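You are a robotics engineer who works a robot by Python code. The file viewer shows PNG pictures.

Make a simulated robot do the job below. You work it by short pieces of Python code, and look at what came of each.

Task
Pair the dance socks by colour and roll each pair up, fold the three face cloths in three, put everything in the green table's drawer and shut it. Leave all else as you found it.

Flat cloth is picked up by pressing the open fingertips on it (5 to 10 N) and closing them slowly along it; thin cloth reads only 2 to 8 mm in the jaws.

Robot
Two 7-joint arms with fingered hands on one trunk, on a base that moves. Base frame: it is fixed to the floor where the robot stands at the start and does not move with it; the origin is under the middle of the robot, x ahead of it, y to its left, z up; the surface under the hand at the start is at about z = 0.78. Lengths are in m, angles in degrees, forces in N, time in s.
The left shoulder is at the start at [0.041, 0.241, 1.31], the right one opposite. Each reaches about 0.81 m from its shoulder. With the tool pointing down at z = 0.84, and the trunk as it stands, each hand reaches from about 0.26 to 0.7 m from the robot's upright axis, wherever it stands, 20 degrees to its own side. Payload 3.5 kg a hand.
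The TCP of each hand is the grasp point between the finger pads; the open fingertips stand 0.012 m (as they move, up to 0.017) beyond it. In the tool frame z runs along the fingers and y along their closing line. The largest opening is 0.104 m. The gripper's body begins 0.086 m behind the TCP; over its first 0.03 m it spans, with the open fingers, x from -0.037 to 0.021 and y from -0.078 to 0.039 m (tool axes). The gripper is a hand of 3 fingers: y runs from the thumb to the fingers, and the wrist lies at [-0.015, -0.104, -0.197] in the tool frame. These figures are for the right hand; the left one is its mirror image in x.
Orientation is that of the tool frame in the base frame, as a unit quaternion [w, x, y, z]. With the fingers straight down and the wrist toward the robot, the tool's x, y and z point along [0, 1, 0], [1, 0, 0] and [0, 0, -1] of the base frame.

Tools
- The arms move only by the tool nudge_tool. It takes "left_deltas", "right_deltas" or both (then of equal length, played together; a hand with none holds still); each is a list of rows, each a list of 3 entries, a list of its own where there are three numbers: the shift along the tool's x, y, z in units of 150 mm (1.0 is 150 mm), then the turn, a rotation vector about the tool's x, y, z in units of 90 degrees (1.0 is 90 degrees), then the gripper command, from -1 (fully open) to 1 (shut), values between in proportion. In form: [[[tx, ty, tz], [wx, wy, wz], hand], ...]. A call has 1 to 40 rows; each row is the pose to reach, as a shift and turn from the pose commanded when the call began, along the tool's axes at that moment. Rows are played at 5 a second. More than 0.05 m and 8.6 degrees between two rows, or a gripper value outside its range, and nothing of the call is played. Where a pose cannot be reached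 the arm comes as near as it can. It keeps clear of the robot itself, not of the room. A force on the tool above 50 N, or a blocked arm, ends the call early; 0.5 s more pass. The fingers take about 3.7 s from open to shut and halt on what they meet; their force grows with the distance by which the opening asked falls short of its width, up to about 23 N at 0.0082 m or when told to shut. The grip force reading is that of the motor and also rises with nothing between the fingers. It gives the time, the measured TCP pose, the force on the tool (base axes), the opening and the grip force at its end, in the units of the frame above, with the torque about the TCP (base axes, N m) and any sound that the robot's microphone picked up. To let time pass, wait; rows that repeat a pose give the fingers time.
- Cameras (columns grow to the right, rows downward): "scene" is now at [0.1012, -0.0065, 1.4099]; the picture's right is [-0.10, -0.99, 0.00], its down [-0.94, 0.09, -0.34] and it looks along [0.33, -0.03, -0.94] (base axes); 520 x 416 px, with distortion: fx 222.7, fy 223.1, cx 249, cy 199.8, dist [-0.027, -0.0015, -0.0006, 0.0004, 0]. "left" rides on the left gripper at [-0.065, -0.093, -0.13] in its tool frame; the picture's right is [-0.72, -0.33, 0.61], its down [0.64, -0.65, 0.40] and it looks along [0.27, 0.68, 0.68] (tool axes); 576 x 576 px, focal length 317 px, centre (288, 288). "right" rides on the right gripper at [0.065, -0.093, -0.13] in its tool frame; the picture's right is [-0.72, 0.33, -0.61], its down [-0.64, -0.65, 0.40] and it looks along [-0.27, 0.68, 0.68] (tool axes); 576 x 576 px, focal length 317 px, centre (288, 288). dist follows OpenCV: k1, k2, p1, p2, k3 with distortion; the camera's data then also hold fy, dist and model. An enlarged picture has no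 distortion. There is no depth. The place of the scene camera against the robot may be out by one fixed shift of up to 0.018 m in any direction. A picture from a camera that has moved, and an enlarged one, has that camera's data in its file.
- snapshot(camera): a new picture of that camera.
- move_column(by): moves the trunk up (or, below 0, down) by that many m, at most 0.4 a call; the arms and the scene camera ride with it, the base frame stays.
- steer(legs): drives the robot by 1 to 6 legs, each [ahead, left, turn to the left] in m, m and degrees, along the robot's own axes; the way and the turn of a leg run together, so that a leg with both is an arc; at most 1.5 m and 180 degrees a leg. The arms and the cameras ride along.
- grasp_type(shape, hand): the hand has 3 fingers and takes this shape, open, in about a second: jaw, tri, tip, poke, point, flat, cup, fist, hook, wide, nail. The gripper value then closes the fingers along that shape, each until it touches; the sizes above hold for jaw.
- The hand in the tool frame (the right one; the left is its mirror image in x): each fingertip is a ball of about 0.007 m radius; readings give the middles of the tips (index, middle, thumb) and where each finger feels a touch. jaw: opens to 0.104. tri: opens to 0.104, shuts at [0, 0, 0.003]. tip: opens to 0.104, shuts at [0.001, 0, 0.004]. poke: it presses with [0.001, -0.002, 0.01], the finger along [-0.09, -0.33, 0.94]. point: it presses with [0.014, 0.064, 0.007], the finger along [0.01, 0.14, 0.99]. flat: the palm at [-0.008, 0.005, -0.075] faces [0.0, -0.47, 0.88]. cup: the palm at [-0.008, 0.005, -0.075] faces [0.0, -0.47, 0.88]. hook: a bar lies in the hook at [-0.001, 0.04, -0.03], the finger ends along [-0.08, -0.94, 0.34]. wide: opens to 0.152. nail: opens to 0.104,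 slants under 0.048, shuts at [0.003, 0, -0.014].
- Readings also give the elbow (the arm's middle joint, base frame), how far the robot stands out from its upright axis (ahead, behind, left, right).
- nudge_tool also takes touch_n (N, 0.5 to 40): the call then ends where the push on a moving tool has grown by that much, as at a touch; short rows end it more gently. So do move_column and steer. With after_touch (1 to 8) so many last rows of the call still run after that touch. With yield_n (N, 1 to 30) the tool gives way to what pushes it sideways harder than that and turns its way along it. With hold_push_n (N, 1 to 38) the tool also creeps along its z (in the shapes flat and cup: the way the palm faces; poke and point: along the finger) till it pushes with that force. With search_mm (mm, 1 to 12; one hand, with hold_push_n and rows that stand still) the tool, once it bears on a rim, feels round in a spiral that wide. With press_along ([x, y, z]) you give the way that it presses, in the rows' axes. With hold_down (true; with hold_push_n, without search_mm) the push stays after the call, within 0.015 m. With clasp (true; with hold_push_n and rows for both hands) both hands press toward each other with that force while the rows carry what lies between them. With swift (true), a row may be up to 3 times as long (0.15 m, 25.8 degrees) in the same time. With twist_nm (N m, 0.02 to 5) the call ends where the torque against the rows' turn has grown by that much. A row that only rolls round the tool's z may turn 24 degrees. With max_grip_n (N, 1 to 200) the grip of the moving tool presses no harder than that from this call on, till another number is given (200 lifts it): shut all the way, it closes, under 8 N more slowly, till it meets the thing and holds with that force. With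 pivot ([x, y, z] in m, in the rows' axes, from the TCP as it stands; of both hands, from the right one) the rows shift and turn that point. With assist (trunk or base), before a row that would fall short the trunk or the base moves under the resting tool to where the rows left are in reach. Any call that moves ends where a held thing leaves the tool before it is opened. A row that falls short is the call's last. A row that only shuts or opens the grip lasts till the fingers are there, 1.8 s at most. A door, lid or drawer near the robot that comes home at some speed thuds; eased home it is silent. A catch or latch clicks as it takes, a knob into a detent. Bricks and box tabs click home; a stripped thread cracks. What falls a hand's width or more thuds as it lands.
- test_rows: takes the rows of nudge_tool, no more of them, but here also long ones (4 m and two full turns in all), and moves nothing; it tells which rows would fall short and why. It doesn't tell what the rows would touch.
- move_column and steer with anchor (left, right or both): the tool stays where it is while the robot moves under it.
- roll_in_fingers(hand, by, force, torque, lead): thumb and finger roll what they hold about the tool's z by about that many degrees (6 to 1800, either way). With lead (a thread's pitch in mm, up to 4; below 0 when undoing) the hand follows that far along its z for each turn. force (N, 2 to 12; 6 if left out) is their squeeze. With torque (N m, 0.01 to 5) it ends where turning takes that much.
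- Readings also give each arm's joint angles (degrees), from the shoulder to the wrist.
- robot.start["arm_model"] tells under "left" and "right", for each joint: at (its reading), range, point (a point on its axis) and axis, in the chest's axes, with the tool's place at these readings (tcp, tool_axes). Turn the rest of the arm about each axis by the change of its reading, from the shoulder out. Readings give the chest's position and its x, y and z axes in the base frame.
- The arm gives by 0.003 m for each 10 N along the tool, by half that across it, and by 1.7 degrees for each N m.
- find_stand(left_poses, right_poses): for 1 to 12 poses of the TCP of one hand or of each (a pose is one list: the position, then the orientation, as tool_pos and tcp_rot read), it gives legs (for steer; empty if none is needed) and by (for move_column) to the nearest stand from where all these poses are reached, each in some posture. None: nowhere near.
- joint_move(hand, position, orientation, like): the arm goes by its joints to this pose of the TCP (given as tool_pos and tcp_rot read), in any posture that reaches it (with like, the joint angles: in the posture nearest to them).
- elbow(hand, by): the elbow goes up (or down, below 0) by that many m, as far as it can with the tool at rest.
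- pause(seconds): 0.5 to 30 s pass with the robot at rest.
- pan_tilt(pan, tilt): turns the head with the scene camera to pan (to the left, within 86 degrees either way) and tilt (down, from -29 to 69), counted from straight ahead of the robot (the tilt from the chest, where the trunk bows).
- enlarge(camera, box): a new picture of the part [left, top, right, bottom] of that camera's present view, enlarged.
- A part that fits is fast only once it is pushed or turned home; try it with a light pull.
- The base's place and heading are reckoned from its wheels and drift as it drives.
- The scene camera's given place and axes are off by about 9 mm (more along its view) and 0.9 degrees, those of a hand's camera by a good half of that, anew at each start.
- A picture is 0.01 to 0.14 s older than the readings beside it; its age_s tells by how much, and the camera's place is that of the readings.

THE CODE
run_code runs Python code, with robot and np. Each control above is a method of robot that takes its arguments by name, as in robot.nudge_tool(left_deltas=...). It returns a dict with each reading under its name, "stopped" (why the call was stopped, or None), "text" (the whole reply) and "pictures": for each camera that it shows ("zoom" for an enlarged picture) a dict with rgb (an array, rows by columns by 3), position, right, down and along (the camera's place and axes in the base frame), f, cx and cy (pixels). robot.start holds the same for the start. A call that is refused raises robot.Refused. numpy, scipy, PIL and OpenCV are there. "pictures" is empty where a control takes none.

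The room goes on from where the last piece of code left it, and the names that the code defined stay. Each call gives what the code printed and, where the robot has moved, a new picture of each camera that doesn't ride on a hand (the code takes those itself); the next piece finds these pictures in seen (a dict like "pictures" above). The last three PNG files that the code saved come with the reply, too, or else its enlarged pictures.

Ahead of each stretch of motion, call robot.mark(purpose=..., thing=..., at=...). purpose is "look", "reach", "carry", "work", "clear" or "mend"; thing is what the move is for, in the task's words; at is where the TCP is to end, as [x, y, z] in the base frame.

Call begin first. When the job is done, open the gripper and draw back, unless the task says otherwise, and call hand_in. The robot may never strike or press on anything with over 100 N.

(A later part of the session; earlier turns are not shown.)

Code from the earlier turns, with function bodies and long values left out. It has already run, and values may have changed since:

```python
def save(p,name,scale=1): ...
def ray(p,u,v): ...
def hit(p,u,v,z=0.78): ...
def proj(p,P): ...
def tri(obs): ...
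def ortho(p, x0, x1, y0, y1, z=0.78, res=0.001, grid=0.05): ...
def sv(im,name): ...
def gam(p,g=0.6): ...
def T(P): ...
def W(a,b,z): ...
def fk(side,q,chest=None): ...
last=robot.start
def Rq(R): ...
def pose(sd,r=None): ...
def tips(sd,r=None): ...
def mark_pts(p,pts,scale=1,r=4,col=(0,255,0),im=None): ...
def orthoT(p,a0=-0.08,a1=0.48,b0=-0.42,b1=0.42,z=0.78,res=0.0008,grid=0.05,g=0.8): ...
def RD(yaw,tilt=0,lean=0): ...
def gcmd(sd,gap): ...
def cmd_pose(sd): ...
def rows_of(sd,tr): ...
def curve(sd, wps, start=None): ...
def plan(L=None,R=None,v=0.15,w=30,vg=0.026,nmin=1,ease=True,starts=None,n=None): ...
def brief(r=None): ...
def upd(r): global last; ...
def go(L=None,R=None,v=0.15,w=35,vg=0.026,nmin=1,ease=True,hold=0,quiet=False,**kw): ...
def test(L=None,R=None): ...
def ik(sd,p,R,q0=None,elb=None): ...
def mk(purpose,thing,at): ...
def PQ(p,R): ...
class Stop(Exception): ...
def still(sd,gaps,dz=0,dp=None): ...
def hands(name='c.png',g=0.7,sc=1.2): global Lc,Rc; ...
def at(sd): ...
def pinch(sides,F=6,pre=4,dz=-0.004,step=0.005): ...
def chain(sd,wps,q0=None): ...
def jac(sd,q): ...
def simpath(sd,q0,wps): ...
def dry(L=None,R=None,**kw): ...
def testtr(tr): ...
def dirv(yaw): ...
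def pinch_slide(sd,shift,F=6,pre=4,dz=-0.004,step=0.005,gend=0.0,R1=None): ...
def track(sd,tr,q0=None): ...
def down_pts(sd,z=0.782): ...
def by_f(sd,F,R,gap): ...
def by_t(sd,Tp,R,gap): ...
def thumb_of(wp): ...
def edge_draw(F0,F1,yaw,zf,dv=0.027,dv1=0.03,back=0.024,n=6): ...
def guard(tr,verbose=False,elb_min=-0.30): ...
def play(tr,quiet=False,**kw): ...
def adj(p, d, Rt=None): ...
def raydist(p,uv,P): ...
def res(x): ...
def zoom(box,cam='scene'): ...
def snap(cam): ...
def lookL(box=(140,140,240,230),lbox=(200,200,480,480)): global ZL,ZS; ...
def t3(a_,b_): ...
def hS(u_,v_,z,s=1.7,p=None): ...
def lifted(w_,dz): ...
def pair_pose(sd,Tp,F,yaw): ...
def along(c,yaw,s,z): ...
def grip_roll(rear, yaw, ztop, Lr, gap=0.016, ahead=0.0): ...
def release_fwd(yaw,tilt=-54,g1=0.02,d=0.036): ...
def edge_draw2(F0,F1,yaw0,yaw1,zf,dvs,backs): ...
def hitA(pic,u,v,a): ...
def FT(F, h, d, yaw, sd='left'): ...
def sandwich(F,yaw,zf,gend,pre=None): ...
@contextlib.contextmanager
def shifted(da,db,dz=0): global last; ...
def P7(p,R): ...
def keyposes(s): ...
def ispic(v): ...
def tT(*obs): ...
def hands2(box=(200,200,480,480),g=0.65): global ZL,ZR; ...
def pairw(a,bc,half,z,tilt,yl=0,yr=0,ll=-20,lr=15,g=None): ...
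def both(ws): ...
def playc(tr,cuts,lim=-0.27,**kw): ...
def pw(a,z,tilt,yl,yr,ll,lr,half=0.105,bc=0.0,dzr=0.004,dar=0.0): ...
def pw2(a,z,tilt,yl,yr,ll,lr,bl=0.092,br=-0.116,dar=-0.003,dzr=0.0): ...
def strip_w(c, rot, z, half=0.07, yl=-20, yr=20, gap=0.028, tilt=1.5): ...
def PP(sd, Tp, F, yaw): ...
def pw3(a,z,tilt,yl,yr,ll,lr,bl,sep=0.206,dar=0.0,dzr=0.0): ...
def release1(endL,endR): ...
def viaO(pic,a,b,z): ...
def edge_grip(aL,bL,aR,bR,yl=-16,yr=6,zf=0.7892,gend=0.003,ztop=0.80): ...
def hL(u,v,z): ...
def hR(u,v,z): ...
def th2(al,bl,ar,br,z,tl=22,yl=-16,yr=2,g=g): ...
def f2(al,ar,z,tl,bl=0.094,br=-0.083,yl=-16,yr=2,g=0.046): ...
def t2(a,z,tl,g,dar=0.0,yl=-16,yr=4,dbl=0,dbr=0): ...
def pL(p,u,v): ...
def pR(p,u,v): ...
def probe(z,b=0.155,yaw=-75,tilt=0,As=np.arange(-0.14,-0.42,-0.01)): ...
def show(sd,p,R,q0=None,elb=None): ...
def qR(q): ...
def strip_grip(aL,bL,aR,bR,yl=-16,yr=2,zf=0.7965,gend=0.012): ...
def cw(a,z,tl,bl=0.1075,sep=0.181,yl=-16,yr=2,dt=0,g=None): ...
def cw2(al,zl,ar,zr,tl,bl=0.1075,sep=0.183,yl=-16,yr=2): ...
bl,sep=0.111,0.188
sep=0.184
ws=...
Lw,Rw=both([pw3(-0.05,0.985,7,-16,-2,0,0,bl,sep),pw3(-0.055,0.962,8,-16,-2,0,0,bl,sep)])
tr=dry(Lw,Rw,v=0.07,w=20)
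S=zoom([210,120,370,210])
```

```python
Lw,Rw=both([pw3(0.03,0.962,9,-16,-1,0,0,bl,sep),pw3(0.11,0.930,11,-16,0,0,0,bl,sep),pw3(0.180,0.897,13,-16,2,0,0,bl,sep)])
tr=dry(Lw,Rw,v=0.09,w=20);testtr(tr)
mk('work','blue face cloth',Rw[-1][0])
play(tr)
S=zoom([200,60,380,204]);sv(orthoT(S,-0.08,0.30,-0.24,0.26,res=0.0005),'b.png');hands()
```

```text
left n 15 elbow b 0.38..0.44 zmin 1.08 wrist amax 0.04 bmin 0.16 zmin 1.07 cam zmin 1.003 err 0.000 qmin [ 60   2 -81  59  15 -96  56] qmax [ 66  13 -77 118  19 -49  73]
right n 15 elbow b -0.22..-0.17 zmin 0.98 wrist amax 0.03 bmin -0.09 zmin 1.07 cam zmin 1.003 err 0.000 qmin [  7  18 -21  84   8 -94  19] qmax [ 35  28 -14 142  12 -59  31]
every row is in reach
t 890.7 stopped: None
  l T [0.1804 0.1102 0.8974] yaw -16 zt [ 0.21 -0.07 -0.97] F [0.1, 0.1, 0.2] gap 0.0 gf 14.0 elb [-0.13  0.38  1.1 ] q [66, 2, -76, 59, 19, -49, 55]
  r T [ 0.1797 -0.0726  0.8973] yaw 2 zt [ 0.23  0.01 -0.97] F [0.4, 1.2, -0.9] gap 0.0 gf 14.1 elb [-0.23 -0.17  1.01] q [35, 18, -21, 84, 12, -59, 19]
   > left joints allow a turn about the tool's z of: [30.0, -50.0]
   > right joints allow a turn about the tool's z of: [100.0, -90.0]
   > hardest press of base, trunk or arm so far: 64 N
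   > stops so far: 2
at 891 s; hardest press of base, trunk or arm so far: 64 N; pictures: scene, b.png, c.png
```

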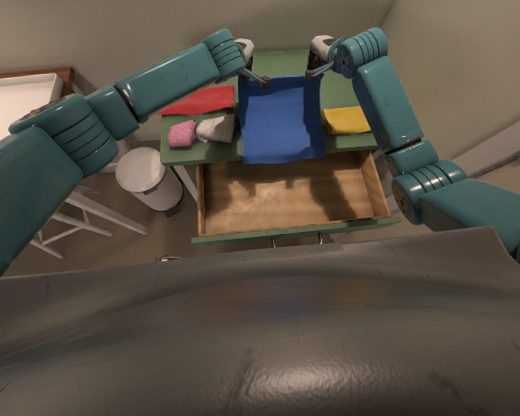

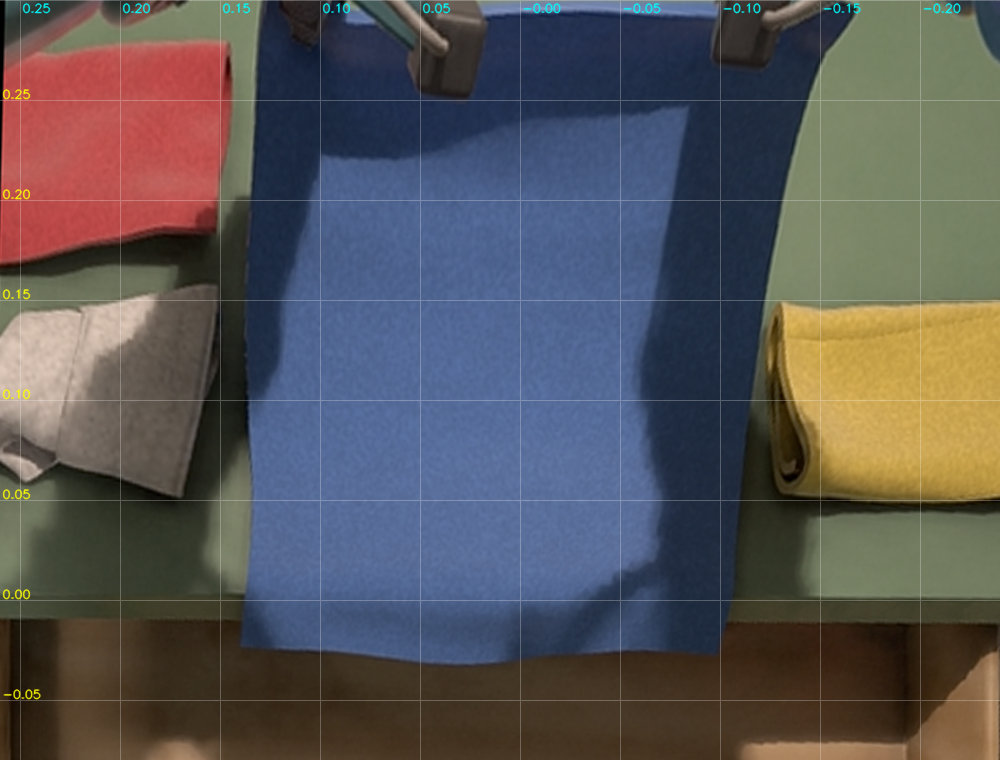

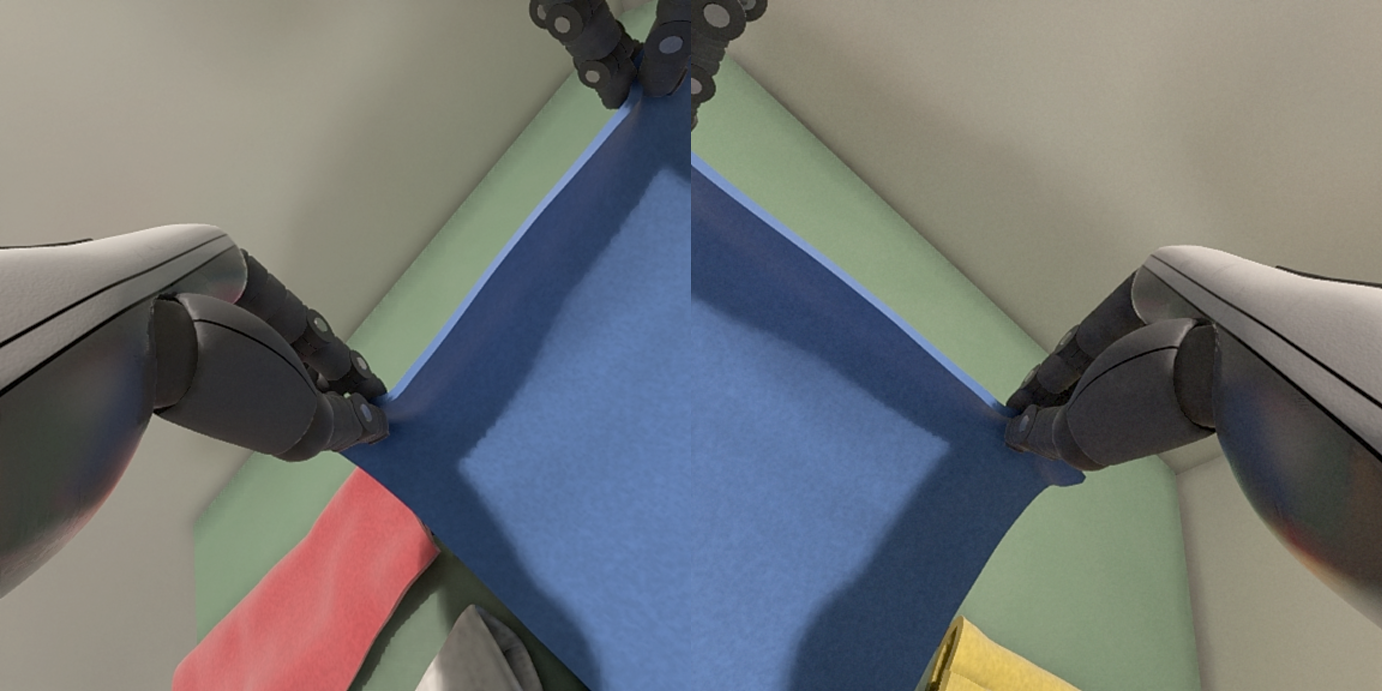

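```python
Lw,Rw=both([pw3(0.196,0.903,15,-16,2,0,0,bl,sep)])
tr=dry(Lw,Rw,v=0.06,w=20)
play(tr,quiet=True)
S=zoom([200,60,380,204]);sv(orthoT(S,-0.08,0.30,-0.24,0.26,res=0.0005),'b.png')
```

```text
left n 3 elbow b 0.37..0.38 zmin 1.11 wrist amax 0.05 bmin 0.17 zmin 1.07 cam zmin 1.004 err 0.000 qmin [ 66   0 -76  55  18 -48  55] qmax [ 66   1 -76  58  19 -46  55]
right n 3 elbow b -0.17..-0.17 zmin 1.01 wrist amax 0.04 bmin -0.09 zmin 1.07 cam zmin 1.003 err 0.000 qmin [ 36  17 -21  81  11 -58  18] qmax [ 37  18 -21  83  12 -56  19]
at 892 s; hardest press of base, trunk or arm so far: 64 N; pictures: scene, b.png
```

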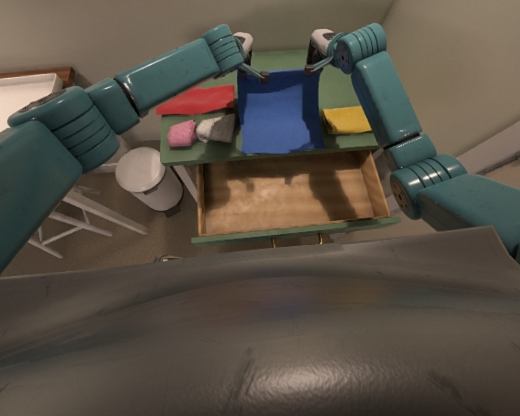

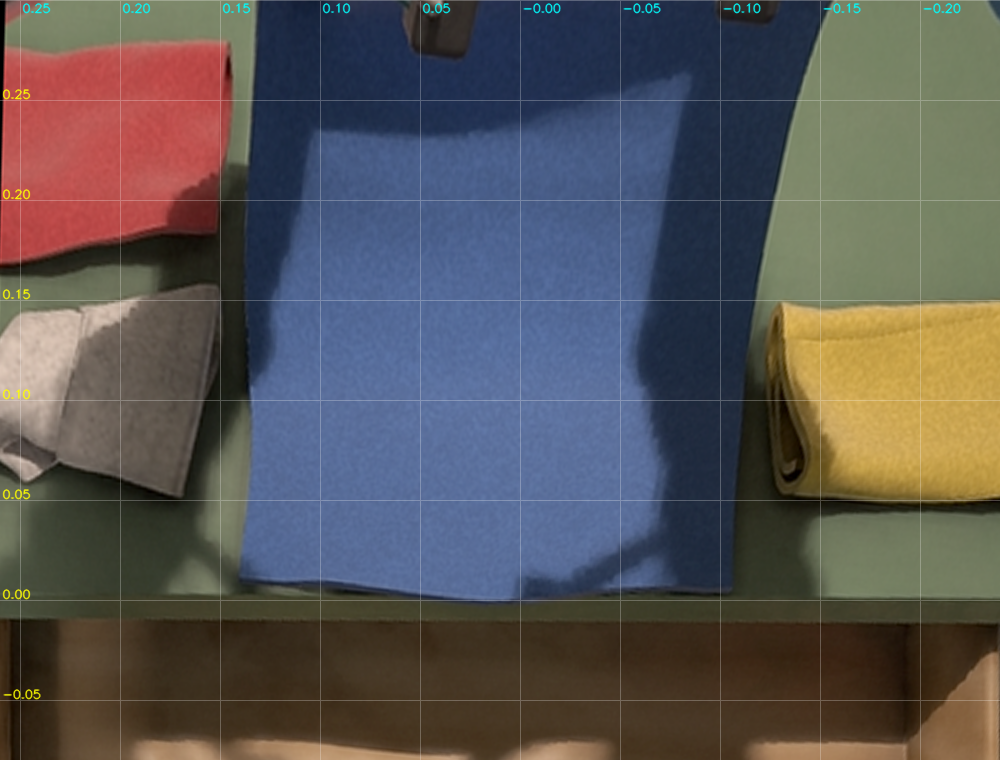

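```python
Lw,Rw=both([pw3(0.176,0.862,18,-16,2,0,0,bl,sep),pw3(0.149,0.837,21,-16,2,0,0,bl,sep),pw3(0.123,0.809,22,-16,2,0,0,bl,sep)])
tr=dry(Lw,Rw,v=0.07,w=20)
mk('work','blue face cloth',Rw[-1][0])
play(tr)
S=zoom([200,60,380,204]);sv(orthoT(S,-0.08,0.30,-0.24,0.26,res=0.0005),'b.png');hands()
```

```text
left n 10 elbow b 0.37..0.40 zmin 1.04 wrist amax 0.05 bmin 0.17 zmin 0.95 cam zmin 0.895 err 0.000 qmin [ 50   1 -80  56 -13 -45  58] qmax [ 67   5 -78  65  17 -43  78]
right n 10 elbow b -0.17..-0.16 zmin 0.97 wrist amax 0.04 bmin -0.09 zmin 0.95 cam zmin 0.895 err 0.000 qmin [ 16  17 -21  81  -2 -54  19] qmax [ 36  18 -18  87  11 -36  25]
t 894.9 stopped: None
  l T [0.1228 0.1112 0.8089] yaw -16 zt [ 0.36 -0.1  -0.93] F [0.7, -0.3, 0.3] gap 0.0 gf 14.6 elb [-0.18  0.4   1.04] q [50, 5, -80, 65, -13, -45, 78]
  r T [ 0.1229 -0.0732  0.8088] yaw 2 zt [ 0.37  0.01 -0.93] F [0.6, 1.8, -1.1] gap 0.0 gf 14.2 elb [-0.32 -0.16  0.97] q [16, 17, -18, 87, -3, -36, 25]
   > left joints allow a turn about the tool's z of: [90.0, -50.0]
   > right joints allow a turn about the tool's z of: [30.0, -40.0]
   > hardest press of base, trunk or arm so far: 64 N
   > stops so far: 2
at 895 s; hardest press of base, trunk or arm so far: 64 N; pictures: scene, b.png, c.png
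```

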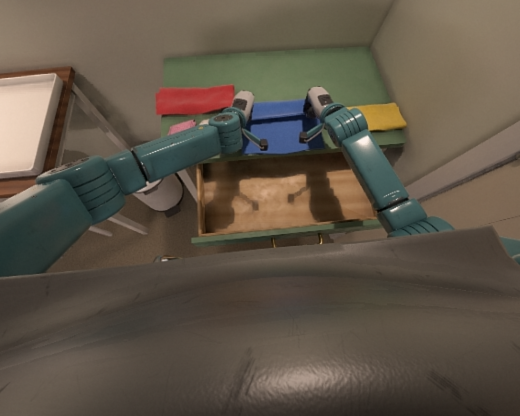

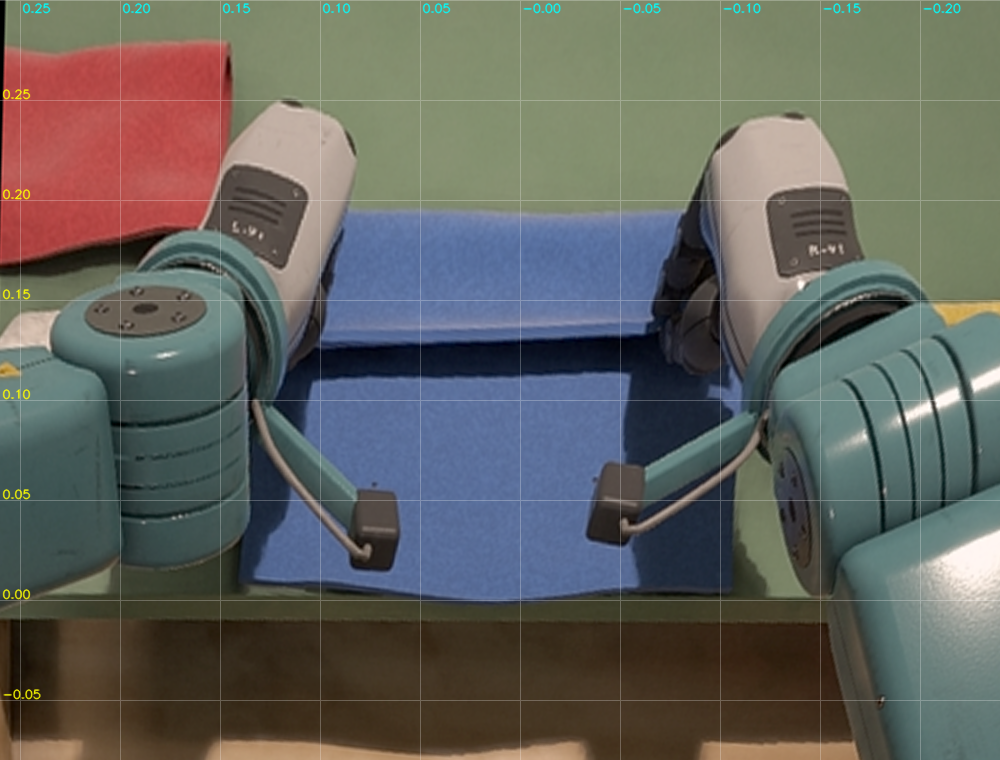

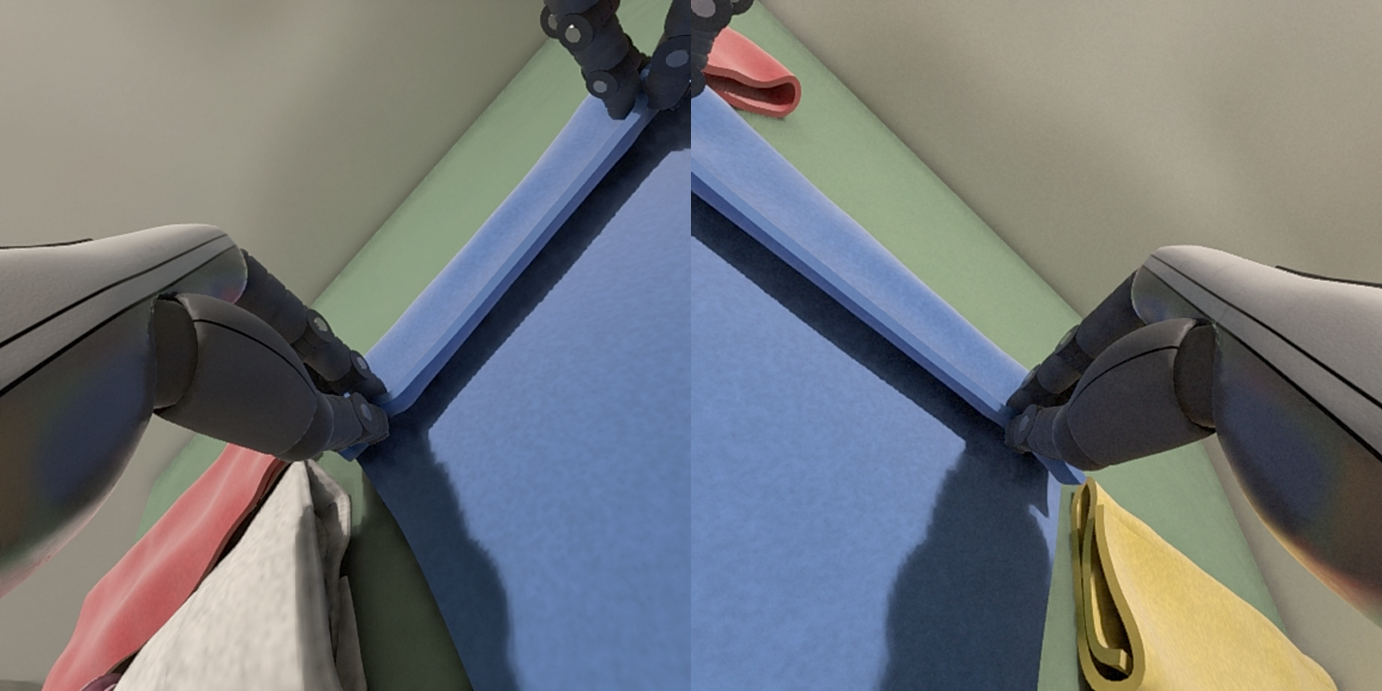

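```python
fl,fr=T(tips('left')[:2].mean(0)),T(tips('right')[:2].mean(0));print(fl,fr)
def f3(da,z,tl,g): return by_f('left',W(fl[0]+da,fl[1],z),RD(-16,tl),g),by_f('right',W(fr[0]+da,fr[1],z),RD(2,tl),g)
Lw,Rw=both([f3(0.0,0.808,18,0.016),f3(0.0,0.811,14,0.03),f3(-0.003,0.84,14,0.04)])
tr=dry(Lw,Rw,v=[0.05,0.05,0.07],w=20)
mk('clear','blue face cloth',Rw[-1][0])
play(tr)
S=zoom([200,60,380,204]);sv(orthoT(S,-0.08,0.30,-0.24,0.26,res=0.0005),'b.png');hands()
```

```text
[0.12891959 0.11189437 0.80608571] [ 0.13135223 -0.07705951  0.80822932]
left n 9 elbow b 0.40..0.42 zmin 1.04 wrist amax -0.03 bmin 0.17 zmin 0.95 cam zmin 0.895 err 0.000 qmin [ 50   5 -80  66 -12 -56  68] qmax [ 54   9 -80  77   3 -45  77]
right n 9 elbow b -0.18..-0.16 zmin 0.97 wrist amax -0.04 bmin -0.10 zmin 0.95 cam zmin 0.895 err 0.000 qmin [ 16  17 -19  87  -2 -53  23] qmax [ 18  21 -18  97   6 -37  25]
t 897.2 stopped: None
  l T [0.099  0.1175 0.8367] yaw -16 zt [ 0.23 -0.07 -0.97] F [0.1, 0.3, -0.2] gap 0.0399 gf 0.1 elb [-0.17  0.42  1.05] q [53, 9, -79, 77, 3, -55, 68]
  r T [ 0.1013 -0.0758  0.8369] yaw 2 zt [ 0.24  0.01 -0.97] F [0.3, 0.9, -1.3] gap 0.0376 gf 0.1 elb [-0.31 -0.18  0.98] q [17, 21, -19, 97, 6, -53, 23]
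   > left joints allow a turn about the tool's z of: [40.0, -70.0]
   > right joints allow a turn about the tool's z of: [60.0, -150.0]
   > hardest press of base, trunk or arm so far: 64 N
   > stops so far: 2
at 897 s; hardest press of base, trunk or arm so far: 64 N; pictures: scene, b.png, c.png
```

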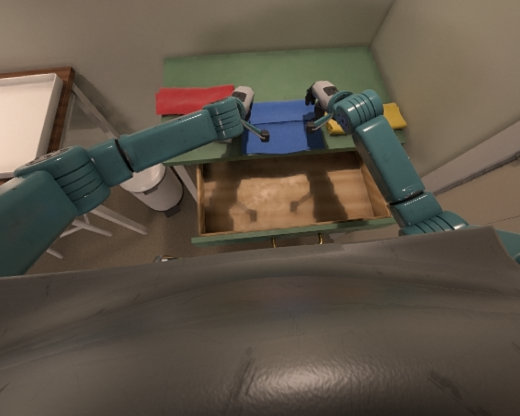

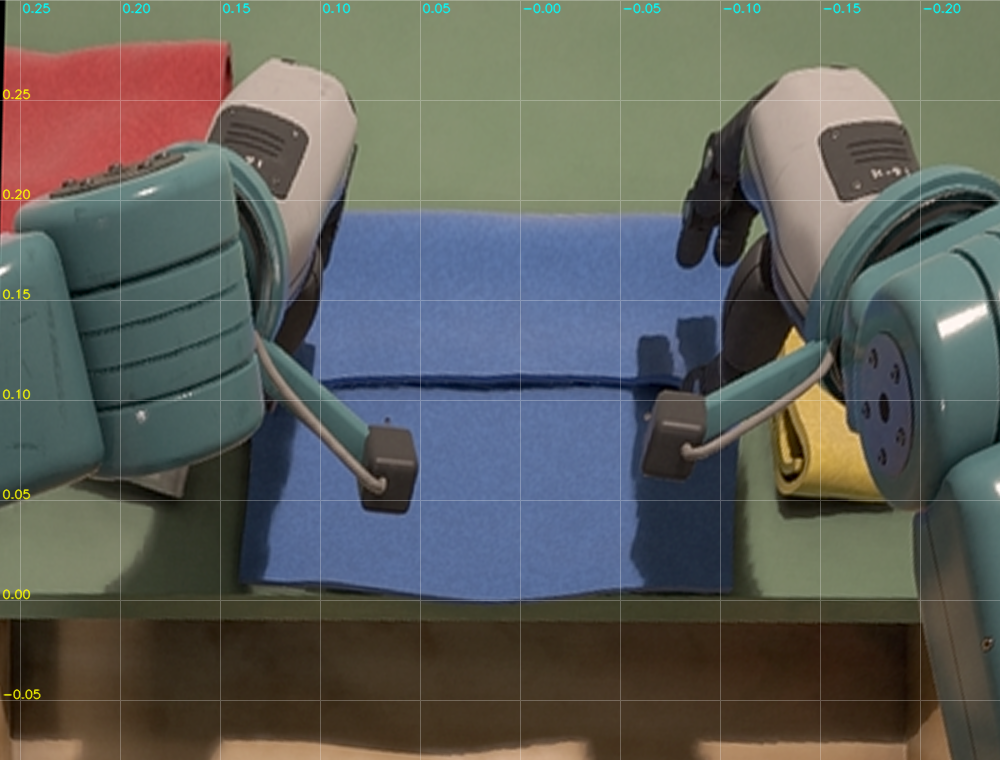

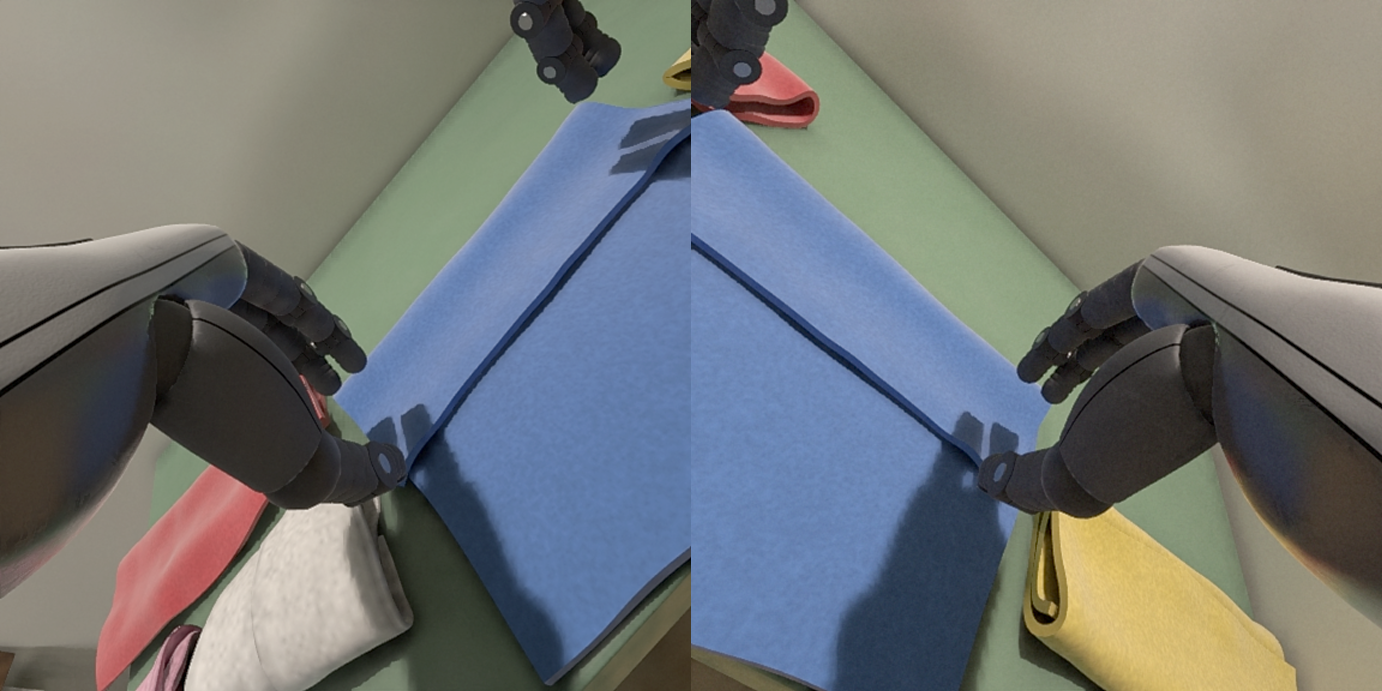

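```python
eg=edge_grip(0.034,0.109,0.030,-0.075,yl=-16,yr=2,zf=0.7890)
tr=dry(eg['left'][:4],eg['right'][:4],v=[0.10,0.06,0.03,0.035],w=25)
mk('reach','blue face cloth',eg['right'][-1][0])
playc(tr,[9],lim=-0.27)
S=zoom([200,90,380,210]);sv(orthoT(S,-0.08,0.2,-0.18,0.20,z=0.783,res=0.0004),'b.png');hands2()
```

```text
left n 14 elbow b 0.42..0.44 zmin 0.98 wrist amax -0.06 bmin 0.17 zmin 0.87 cam zmin 0.823 err 0.000 qmin [ 31  10 -90  81 -53 -64  69] qmax [ 52  15 -79  94   0 -57 102]
right n 14 elbow b -0.19..-0.11 zmin 0.96 wrist amax -0.06 bmin -0.10 zmin 0.87 cam zmin 0.823 err 0.000 qmin [-17   5 -18 100 -26 -52  24] qmax [ 14  22  -3 113   4  -4  32]
elbow -0.158 [-11, 15, -11, 104, -19, -23, 33]
elbow -0.113 [-17, 5, -3, 100, -27, -4, 32]
t 901.0 stopped: None
  l T [-0.0227  0.1145  0.7745] yaw -16 zt [ 0.57 -0.16 -0.8 ] F [1.3, 1.3, 0.4] gap 0.047 gf 0.0 elb [-0.27  0.43  0.98] q [32, 13, -90, 83, -53, -61, 101]
  r T [-0.0222 -0.0736  0.7741] yaw 2 zt [ 0.59  0.02 -0.8 ] F [1.0, 0.8, 2.1] gap 0.0475 gf 0.1 elb [-0.49 -0.11  0.96] q [-17, 5, -3, 100, -27, -4, 32]
   > left joints allow a turn about the tool's z of: [120.0, -50.0]
   > right joints allow a turn about the tool's z of: [0.0, -120.0]
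   > hardest press of base, trunk or arm so far: 64 N
   > stops so far: 2
at 901 s; hardest press of base, trunk or arm so far: 64 N; pictures: scene, b.png, c.png
```

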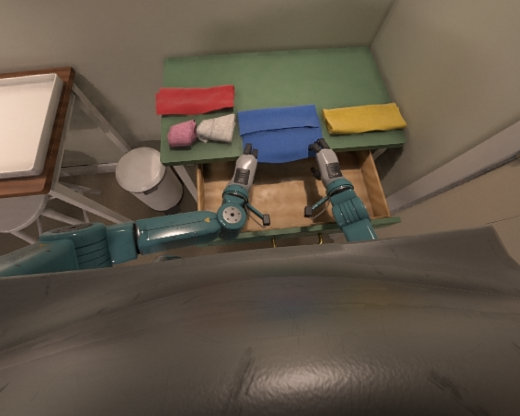

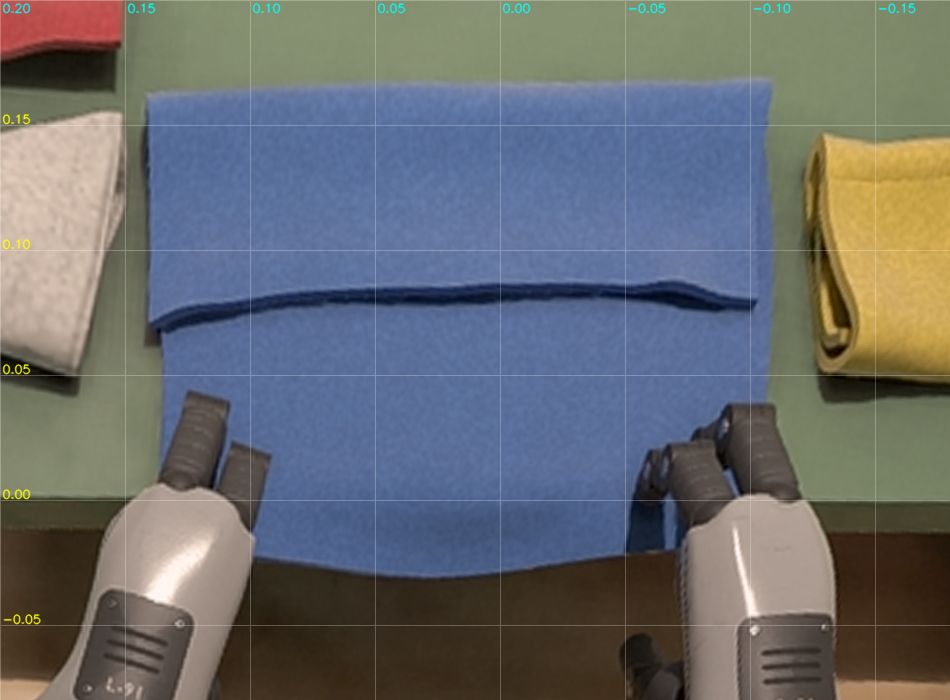

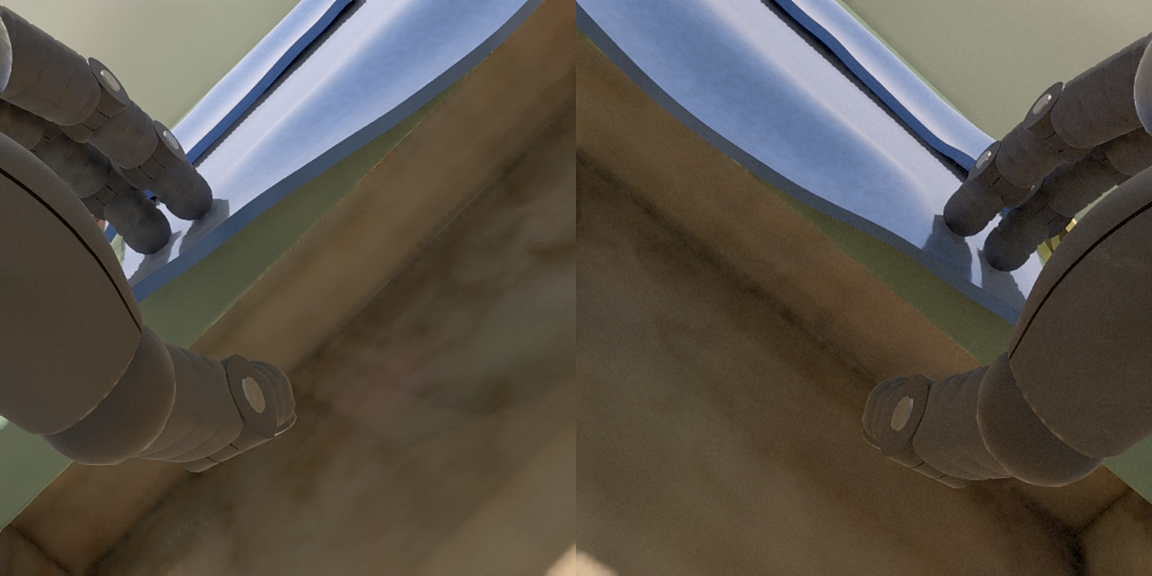

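```python
tr=dry(eg['left'][4:],eg['right'][4:],v=0.05,w=25)
for sd in tr: tr[sd]+=[tr[sd][-1]]*2
play(tr,max_grip_n=14,quiet=True);print(last['left_finger_gap'],last['right_finger_gap'])
bl,sep=0.109,0.183
Lw,Rw=both([pw3(-0.004,0.816,36,-16,2,0,0,bl,sep)])
mk('work','blue face cloth',W(0.128,-0.074,0.815))
play(dry(Lw,Rw,v=0.05,w=20))
S=zoom([200,90,380,210]);sv(orthoT(S,-0.08,0.2,-0.18,0.20,z=0.783,res=0.0004),'b.png');hands2()
```

```text
left n 11 elbow b 0.42..0.43 zmin 0.98 wrist amax -0.21 bmin 0.18 zmin 0.84 cam zmin 0.800 err 0.000 qmin [ 31  10 -92  74 -67 -64 103] qmax [ 32  13 -90  82 -55 -61 114]
right n 11 elbow b -0.11..-0.08 zmin 0.96 wrist amax -0.22 bmin -0.10 zmin 0.85 cam zmin 0.807 err 0.000 qmin [-17  -1  -2  94 -30  -2  29] qmax [-16   4   3  99 -28  10  31]
0.0 0.0
left n 5 elbow b 0.43..0.44 zmin 0.98 wrist amax -0.19 bmin 0.18 zmin 0.86 cam zmin 0.817 err 0.000 qmin [ 32  11 -92  78 -63 -63  94] qmax [ 35  14 -88  90 -45 -62 110]
right n 5 elbow b -0.14..-0.10 zmin 0.96 wrist amax -0.20 bmin -0.10 zmin 0.87 cam zmin 0.827 err 0.000 qmin [-16   3  -7  99 -28 -15  31] qmax [-15  11   0 108 -23   1  33]
t 906.0 stopped: None
  l T [-0.0031  0.1096  0.8156] yaw -16 zt [ 0.56 -0.16 -0.81] F [0.4, 0.6, -0.7] gap 0.0 gf 14.5 elb [-0.25  0.44  0.99] q [35, 14, -87, 90, -46, -62, 93]
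  r T [-0.0038 -0.0732  0.8154] yaw 2 zt [ 0.59  0.02 -0.81] F [0.0, 1.1, -1.7] gap 0.0 gf 13.9 elb [-0.48 -0.14  0.96] q [-15, 11, -7, 108, -23, -15, 33]
   > left joints allow a turn about the tool's z of: [120.0, -50.0]
   > right joints allow a turn about the tool's z of: [10.0, -110.0]
   > hardest press of base, trunk or arm so far: 64 N
   > stops so far: 2
at 906 s; hardest press of base, trunk or arm so far: 64 N; pictures: scene, b.png, c.png
```

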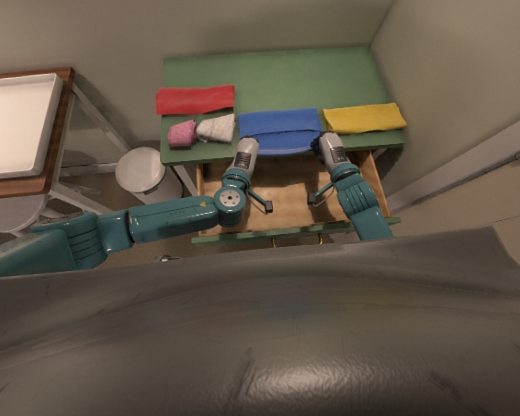

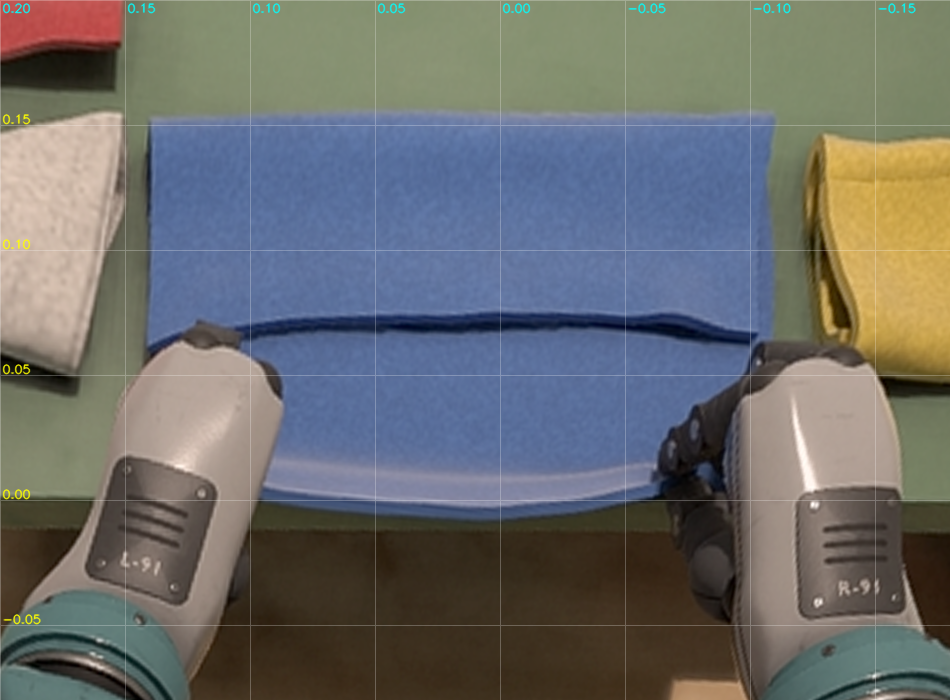

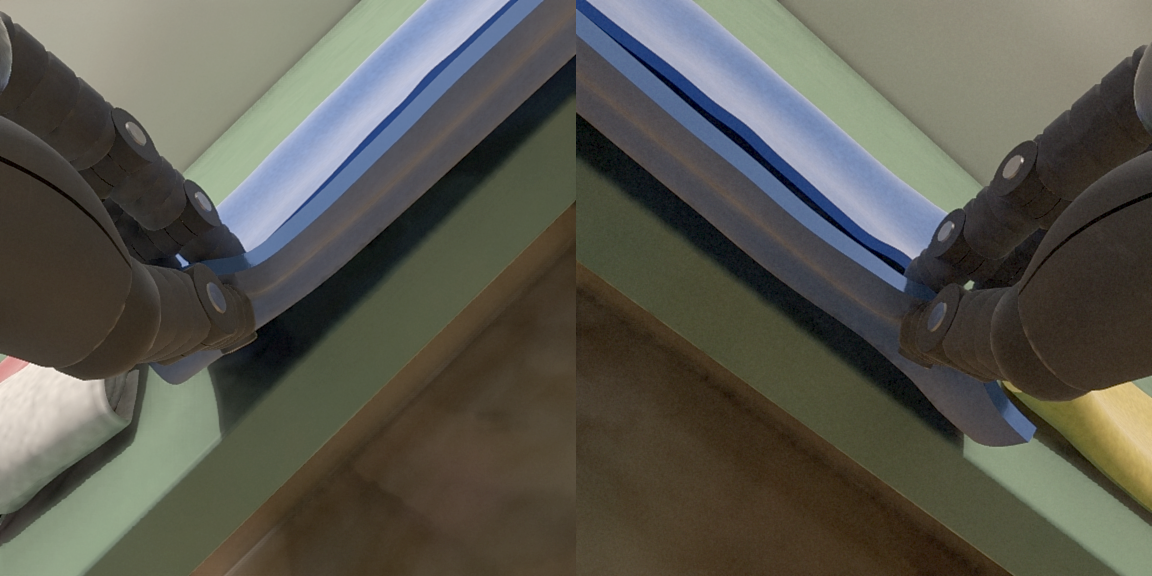

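```python
Lw,Rw=both([pw3(0.020,0.848,26,-16,2,0,0,bl,sep),pw3(0.060,0.861,14,-16,2,0,0,bl,sep),pw3(0.096,0.844,1,-16,2,0,0,bl,sep),pw3(0.116,0.815,-8,-16,2,0,0,bl,sep)])
tr=dry(Lw,Rw,v=0.07,w=22)
playc(tr,[6],lim=-0.27)
S=zoom([200,60,380,204]);sv(orthoT(S,-0.08,0.30,-0.24,0.26,res=0.0005),'b.png');hands()
```

```text
left n 13 elbow b 0.33..0.44 zmin 0.99 wrist amax 0.05 bmin 0.14 zmin 0.93 cam zmin 0.877 err 0.000 qmin [ 36  -7 -86  43 -42 -66  40] qmax [ 62  15 -72  96  33 -56  90]
right n 13 elbow b -0.20..-0.15 zmin 0.96 wrist amax 0.04 bmin -0.10 zmin 0.93 cam zmin 0.877 err 0.000 qmin [-14  13 -23  76 -21 -71  16] qmax [ 35  24  -8 115  18 -20  33]
elbow -0.204 [8, 25, -18, 112, 2, -56, 28]
elbow -0.165 [36, 18, -24, 76, 18, -70, 17]
t 910.1 stopped: None
  l T [0.1158 0.1095 0.8143] yaw -16 zt [-0.14  0.04 -0.99] F [0.0, -0.9, 0.6] gap 0.0 gf 14.5 elb [-0.14  0.33  1.1 ] q [64, -6, -79, 43, 39, -54, 42]
  r T [ 0.1159 -0.0732  0.8147] yaw 2 zt [-0.14 -0.01 -0.99] F [0.5, 1.1, 0.1] gap 0.0 gf 14.3 elb [-0.23 -0.16  1.01] q [36, 18, -24, 76, 18, -70, 17]
   > left joints allow a turn about the tool's z of: [30.0, -30.0]
   > right joints allow a turn about the tool's z of: [80.0, -60.0]
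   > hardest press of base, trunk or arm so far: 64 N
   > stops so far: 2
at 910 s; hardest press of base, trunk or arm so far: 64 N; pictures: scene, b.png, c.png
```

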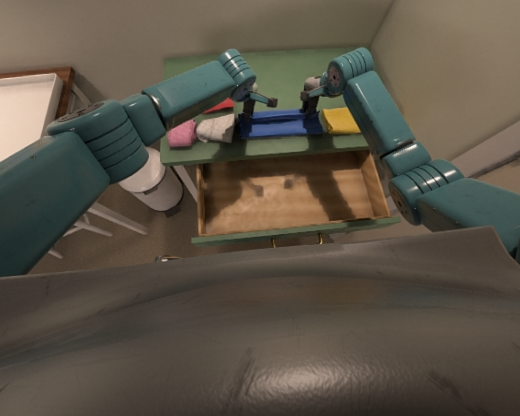

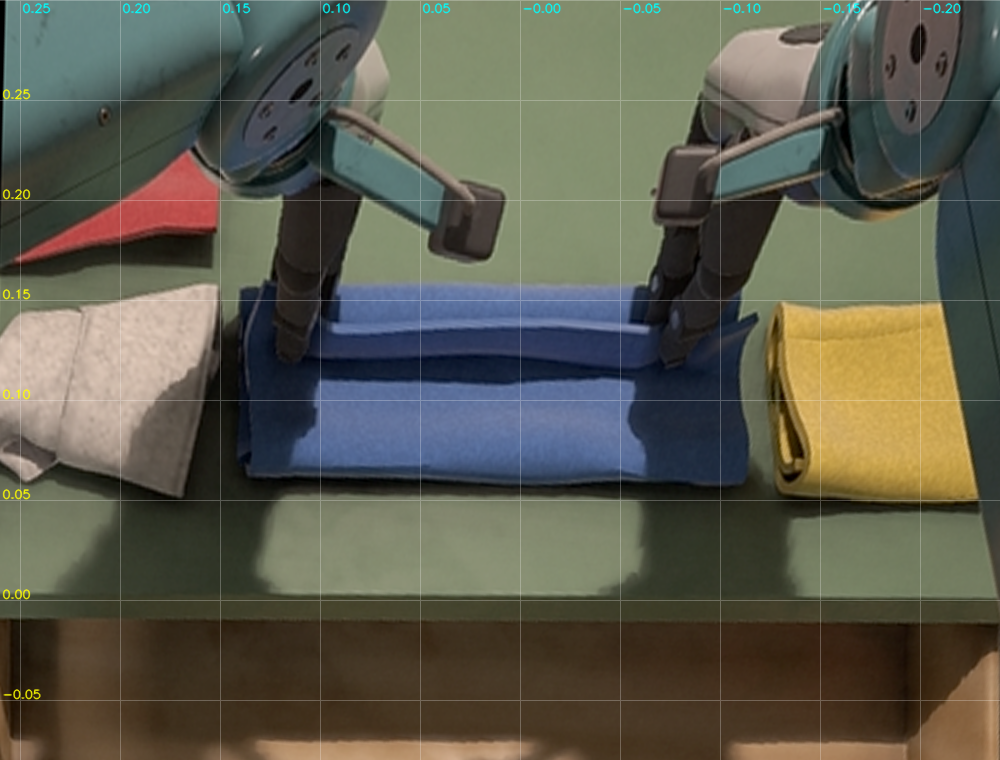

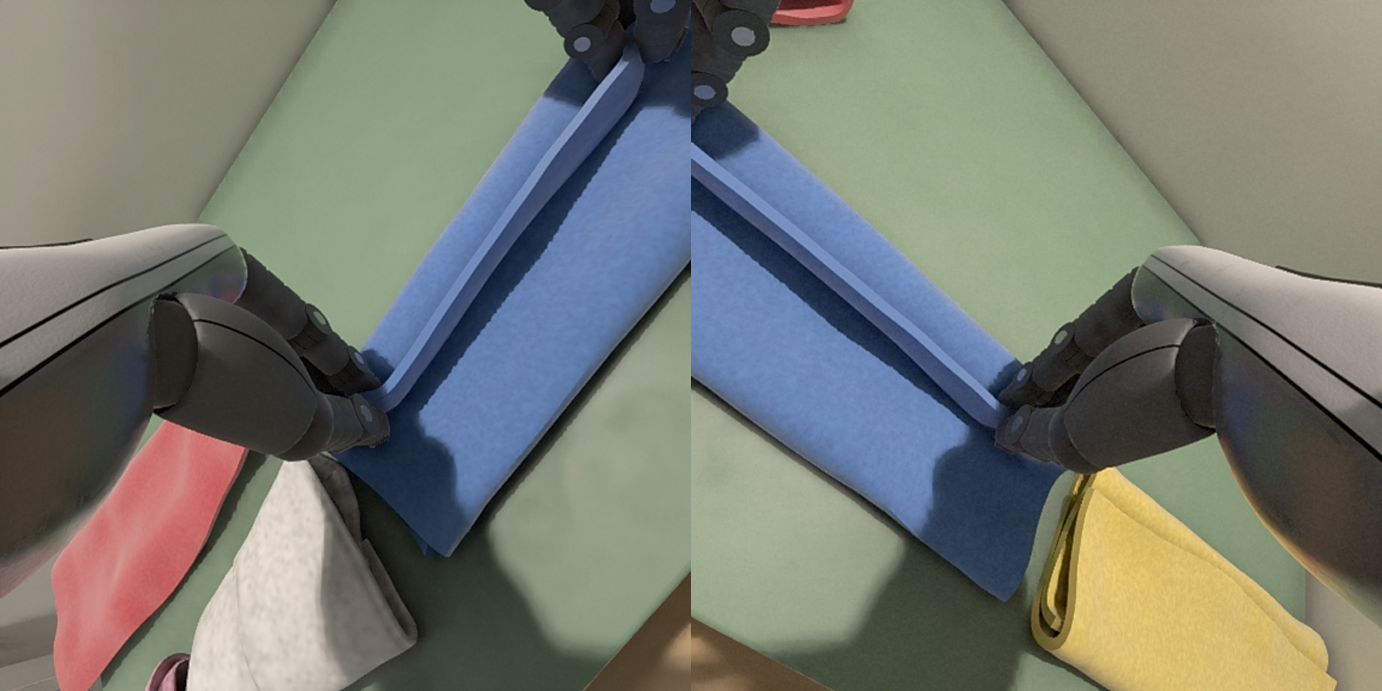

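```python
tl_,tr_=T(tips('left')[2]),T(tips('right')[2]);print(tl_,tr_)
Lw,Rw=both([t2(0.109,0.810,0,0.018,yr=2),t2(0.112,0.803,10,0.036,yr=2),t2(0.104,0.824,10,0.046,yr=2)])
tr=dry(Lw,Rw,v=0.05,w=20)
mk('clear','blue face cloth',Rw[-1][0])
play(tr)
S=zoom([200,60,380,204]);sv(orthoT(S,-0.08,0.30,-0.24,0.26,res=0.0005),'b.png');hands()
```

```text
[0.10688273 0.11294472 0.81243459] [ 0.10732402 -0.07256241  0.81146308]
left n 11 elbow b 0.34..0.38 zmin 1.07 wrist amax 0.04 bmin 0.15 zmin 0.99 cam zmin 0.922 err 0.000 qmin [ 59  -6 -83  44  13 -54  44] qmax [ 64   2 -79  61  38 -45  64]
right n 11 elbow b -0.17..-0.17 zmin 0.99 wrist amax 0.04 bmin -0.09 zmin 0.99 cam zmin 0.922 err 0.000 qmin [ 26  18 -24  76   9 -69  17] qmax [ 35  19 -22  86  18 -50  22]
t 912.7 stopped: None
  l T [0.1328 0.1052 0.8322] yaw -16 zt [ 0.17 -0.05 -0.99] F [0.2, 0.5, -0.7] gap 0.0454 gf 0.1 elb [-0.15  0.38  1.08] q [62, 2, -84, 61, 15, -49, 65]
  r T [ 0.1343 -0.0723  0.8316] yaw 2 zt [ 0.17  0.01 -0.98] F [0.2, 0.9, -0.6] gap 0.043 gf 0.1 elb [-0.27 -0.17  0.99] q [26, 19, -22, 86, 10, -54, 21]
   > left joints allow a turn about the tool's z of: [30.0, -50.0]
   > right joints allow a turn about the tool's z of: [110.0, -90.0]
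   > hardest press of base, trunk or arm so far: 64 N
   > stops so far: 2
at 913 s; hardest press of base, trunk or arm so far: 64 N; pictures: scene, b.png, c.png
```

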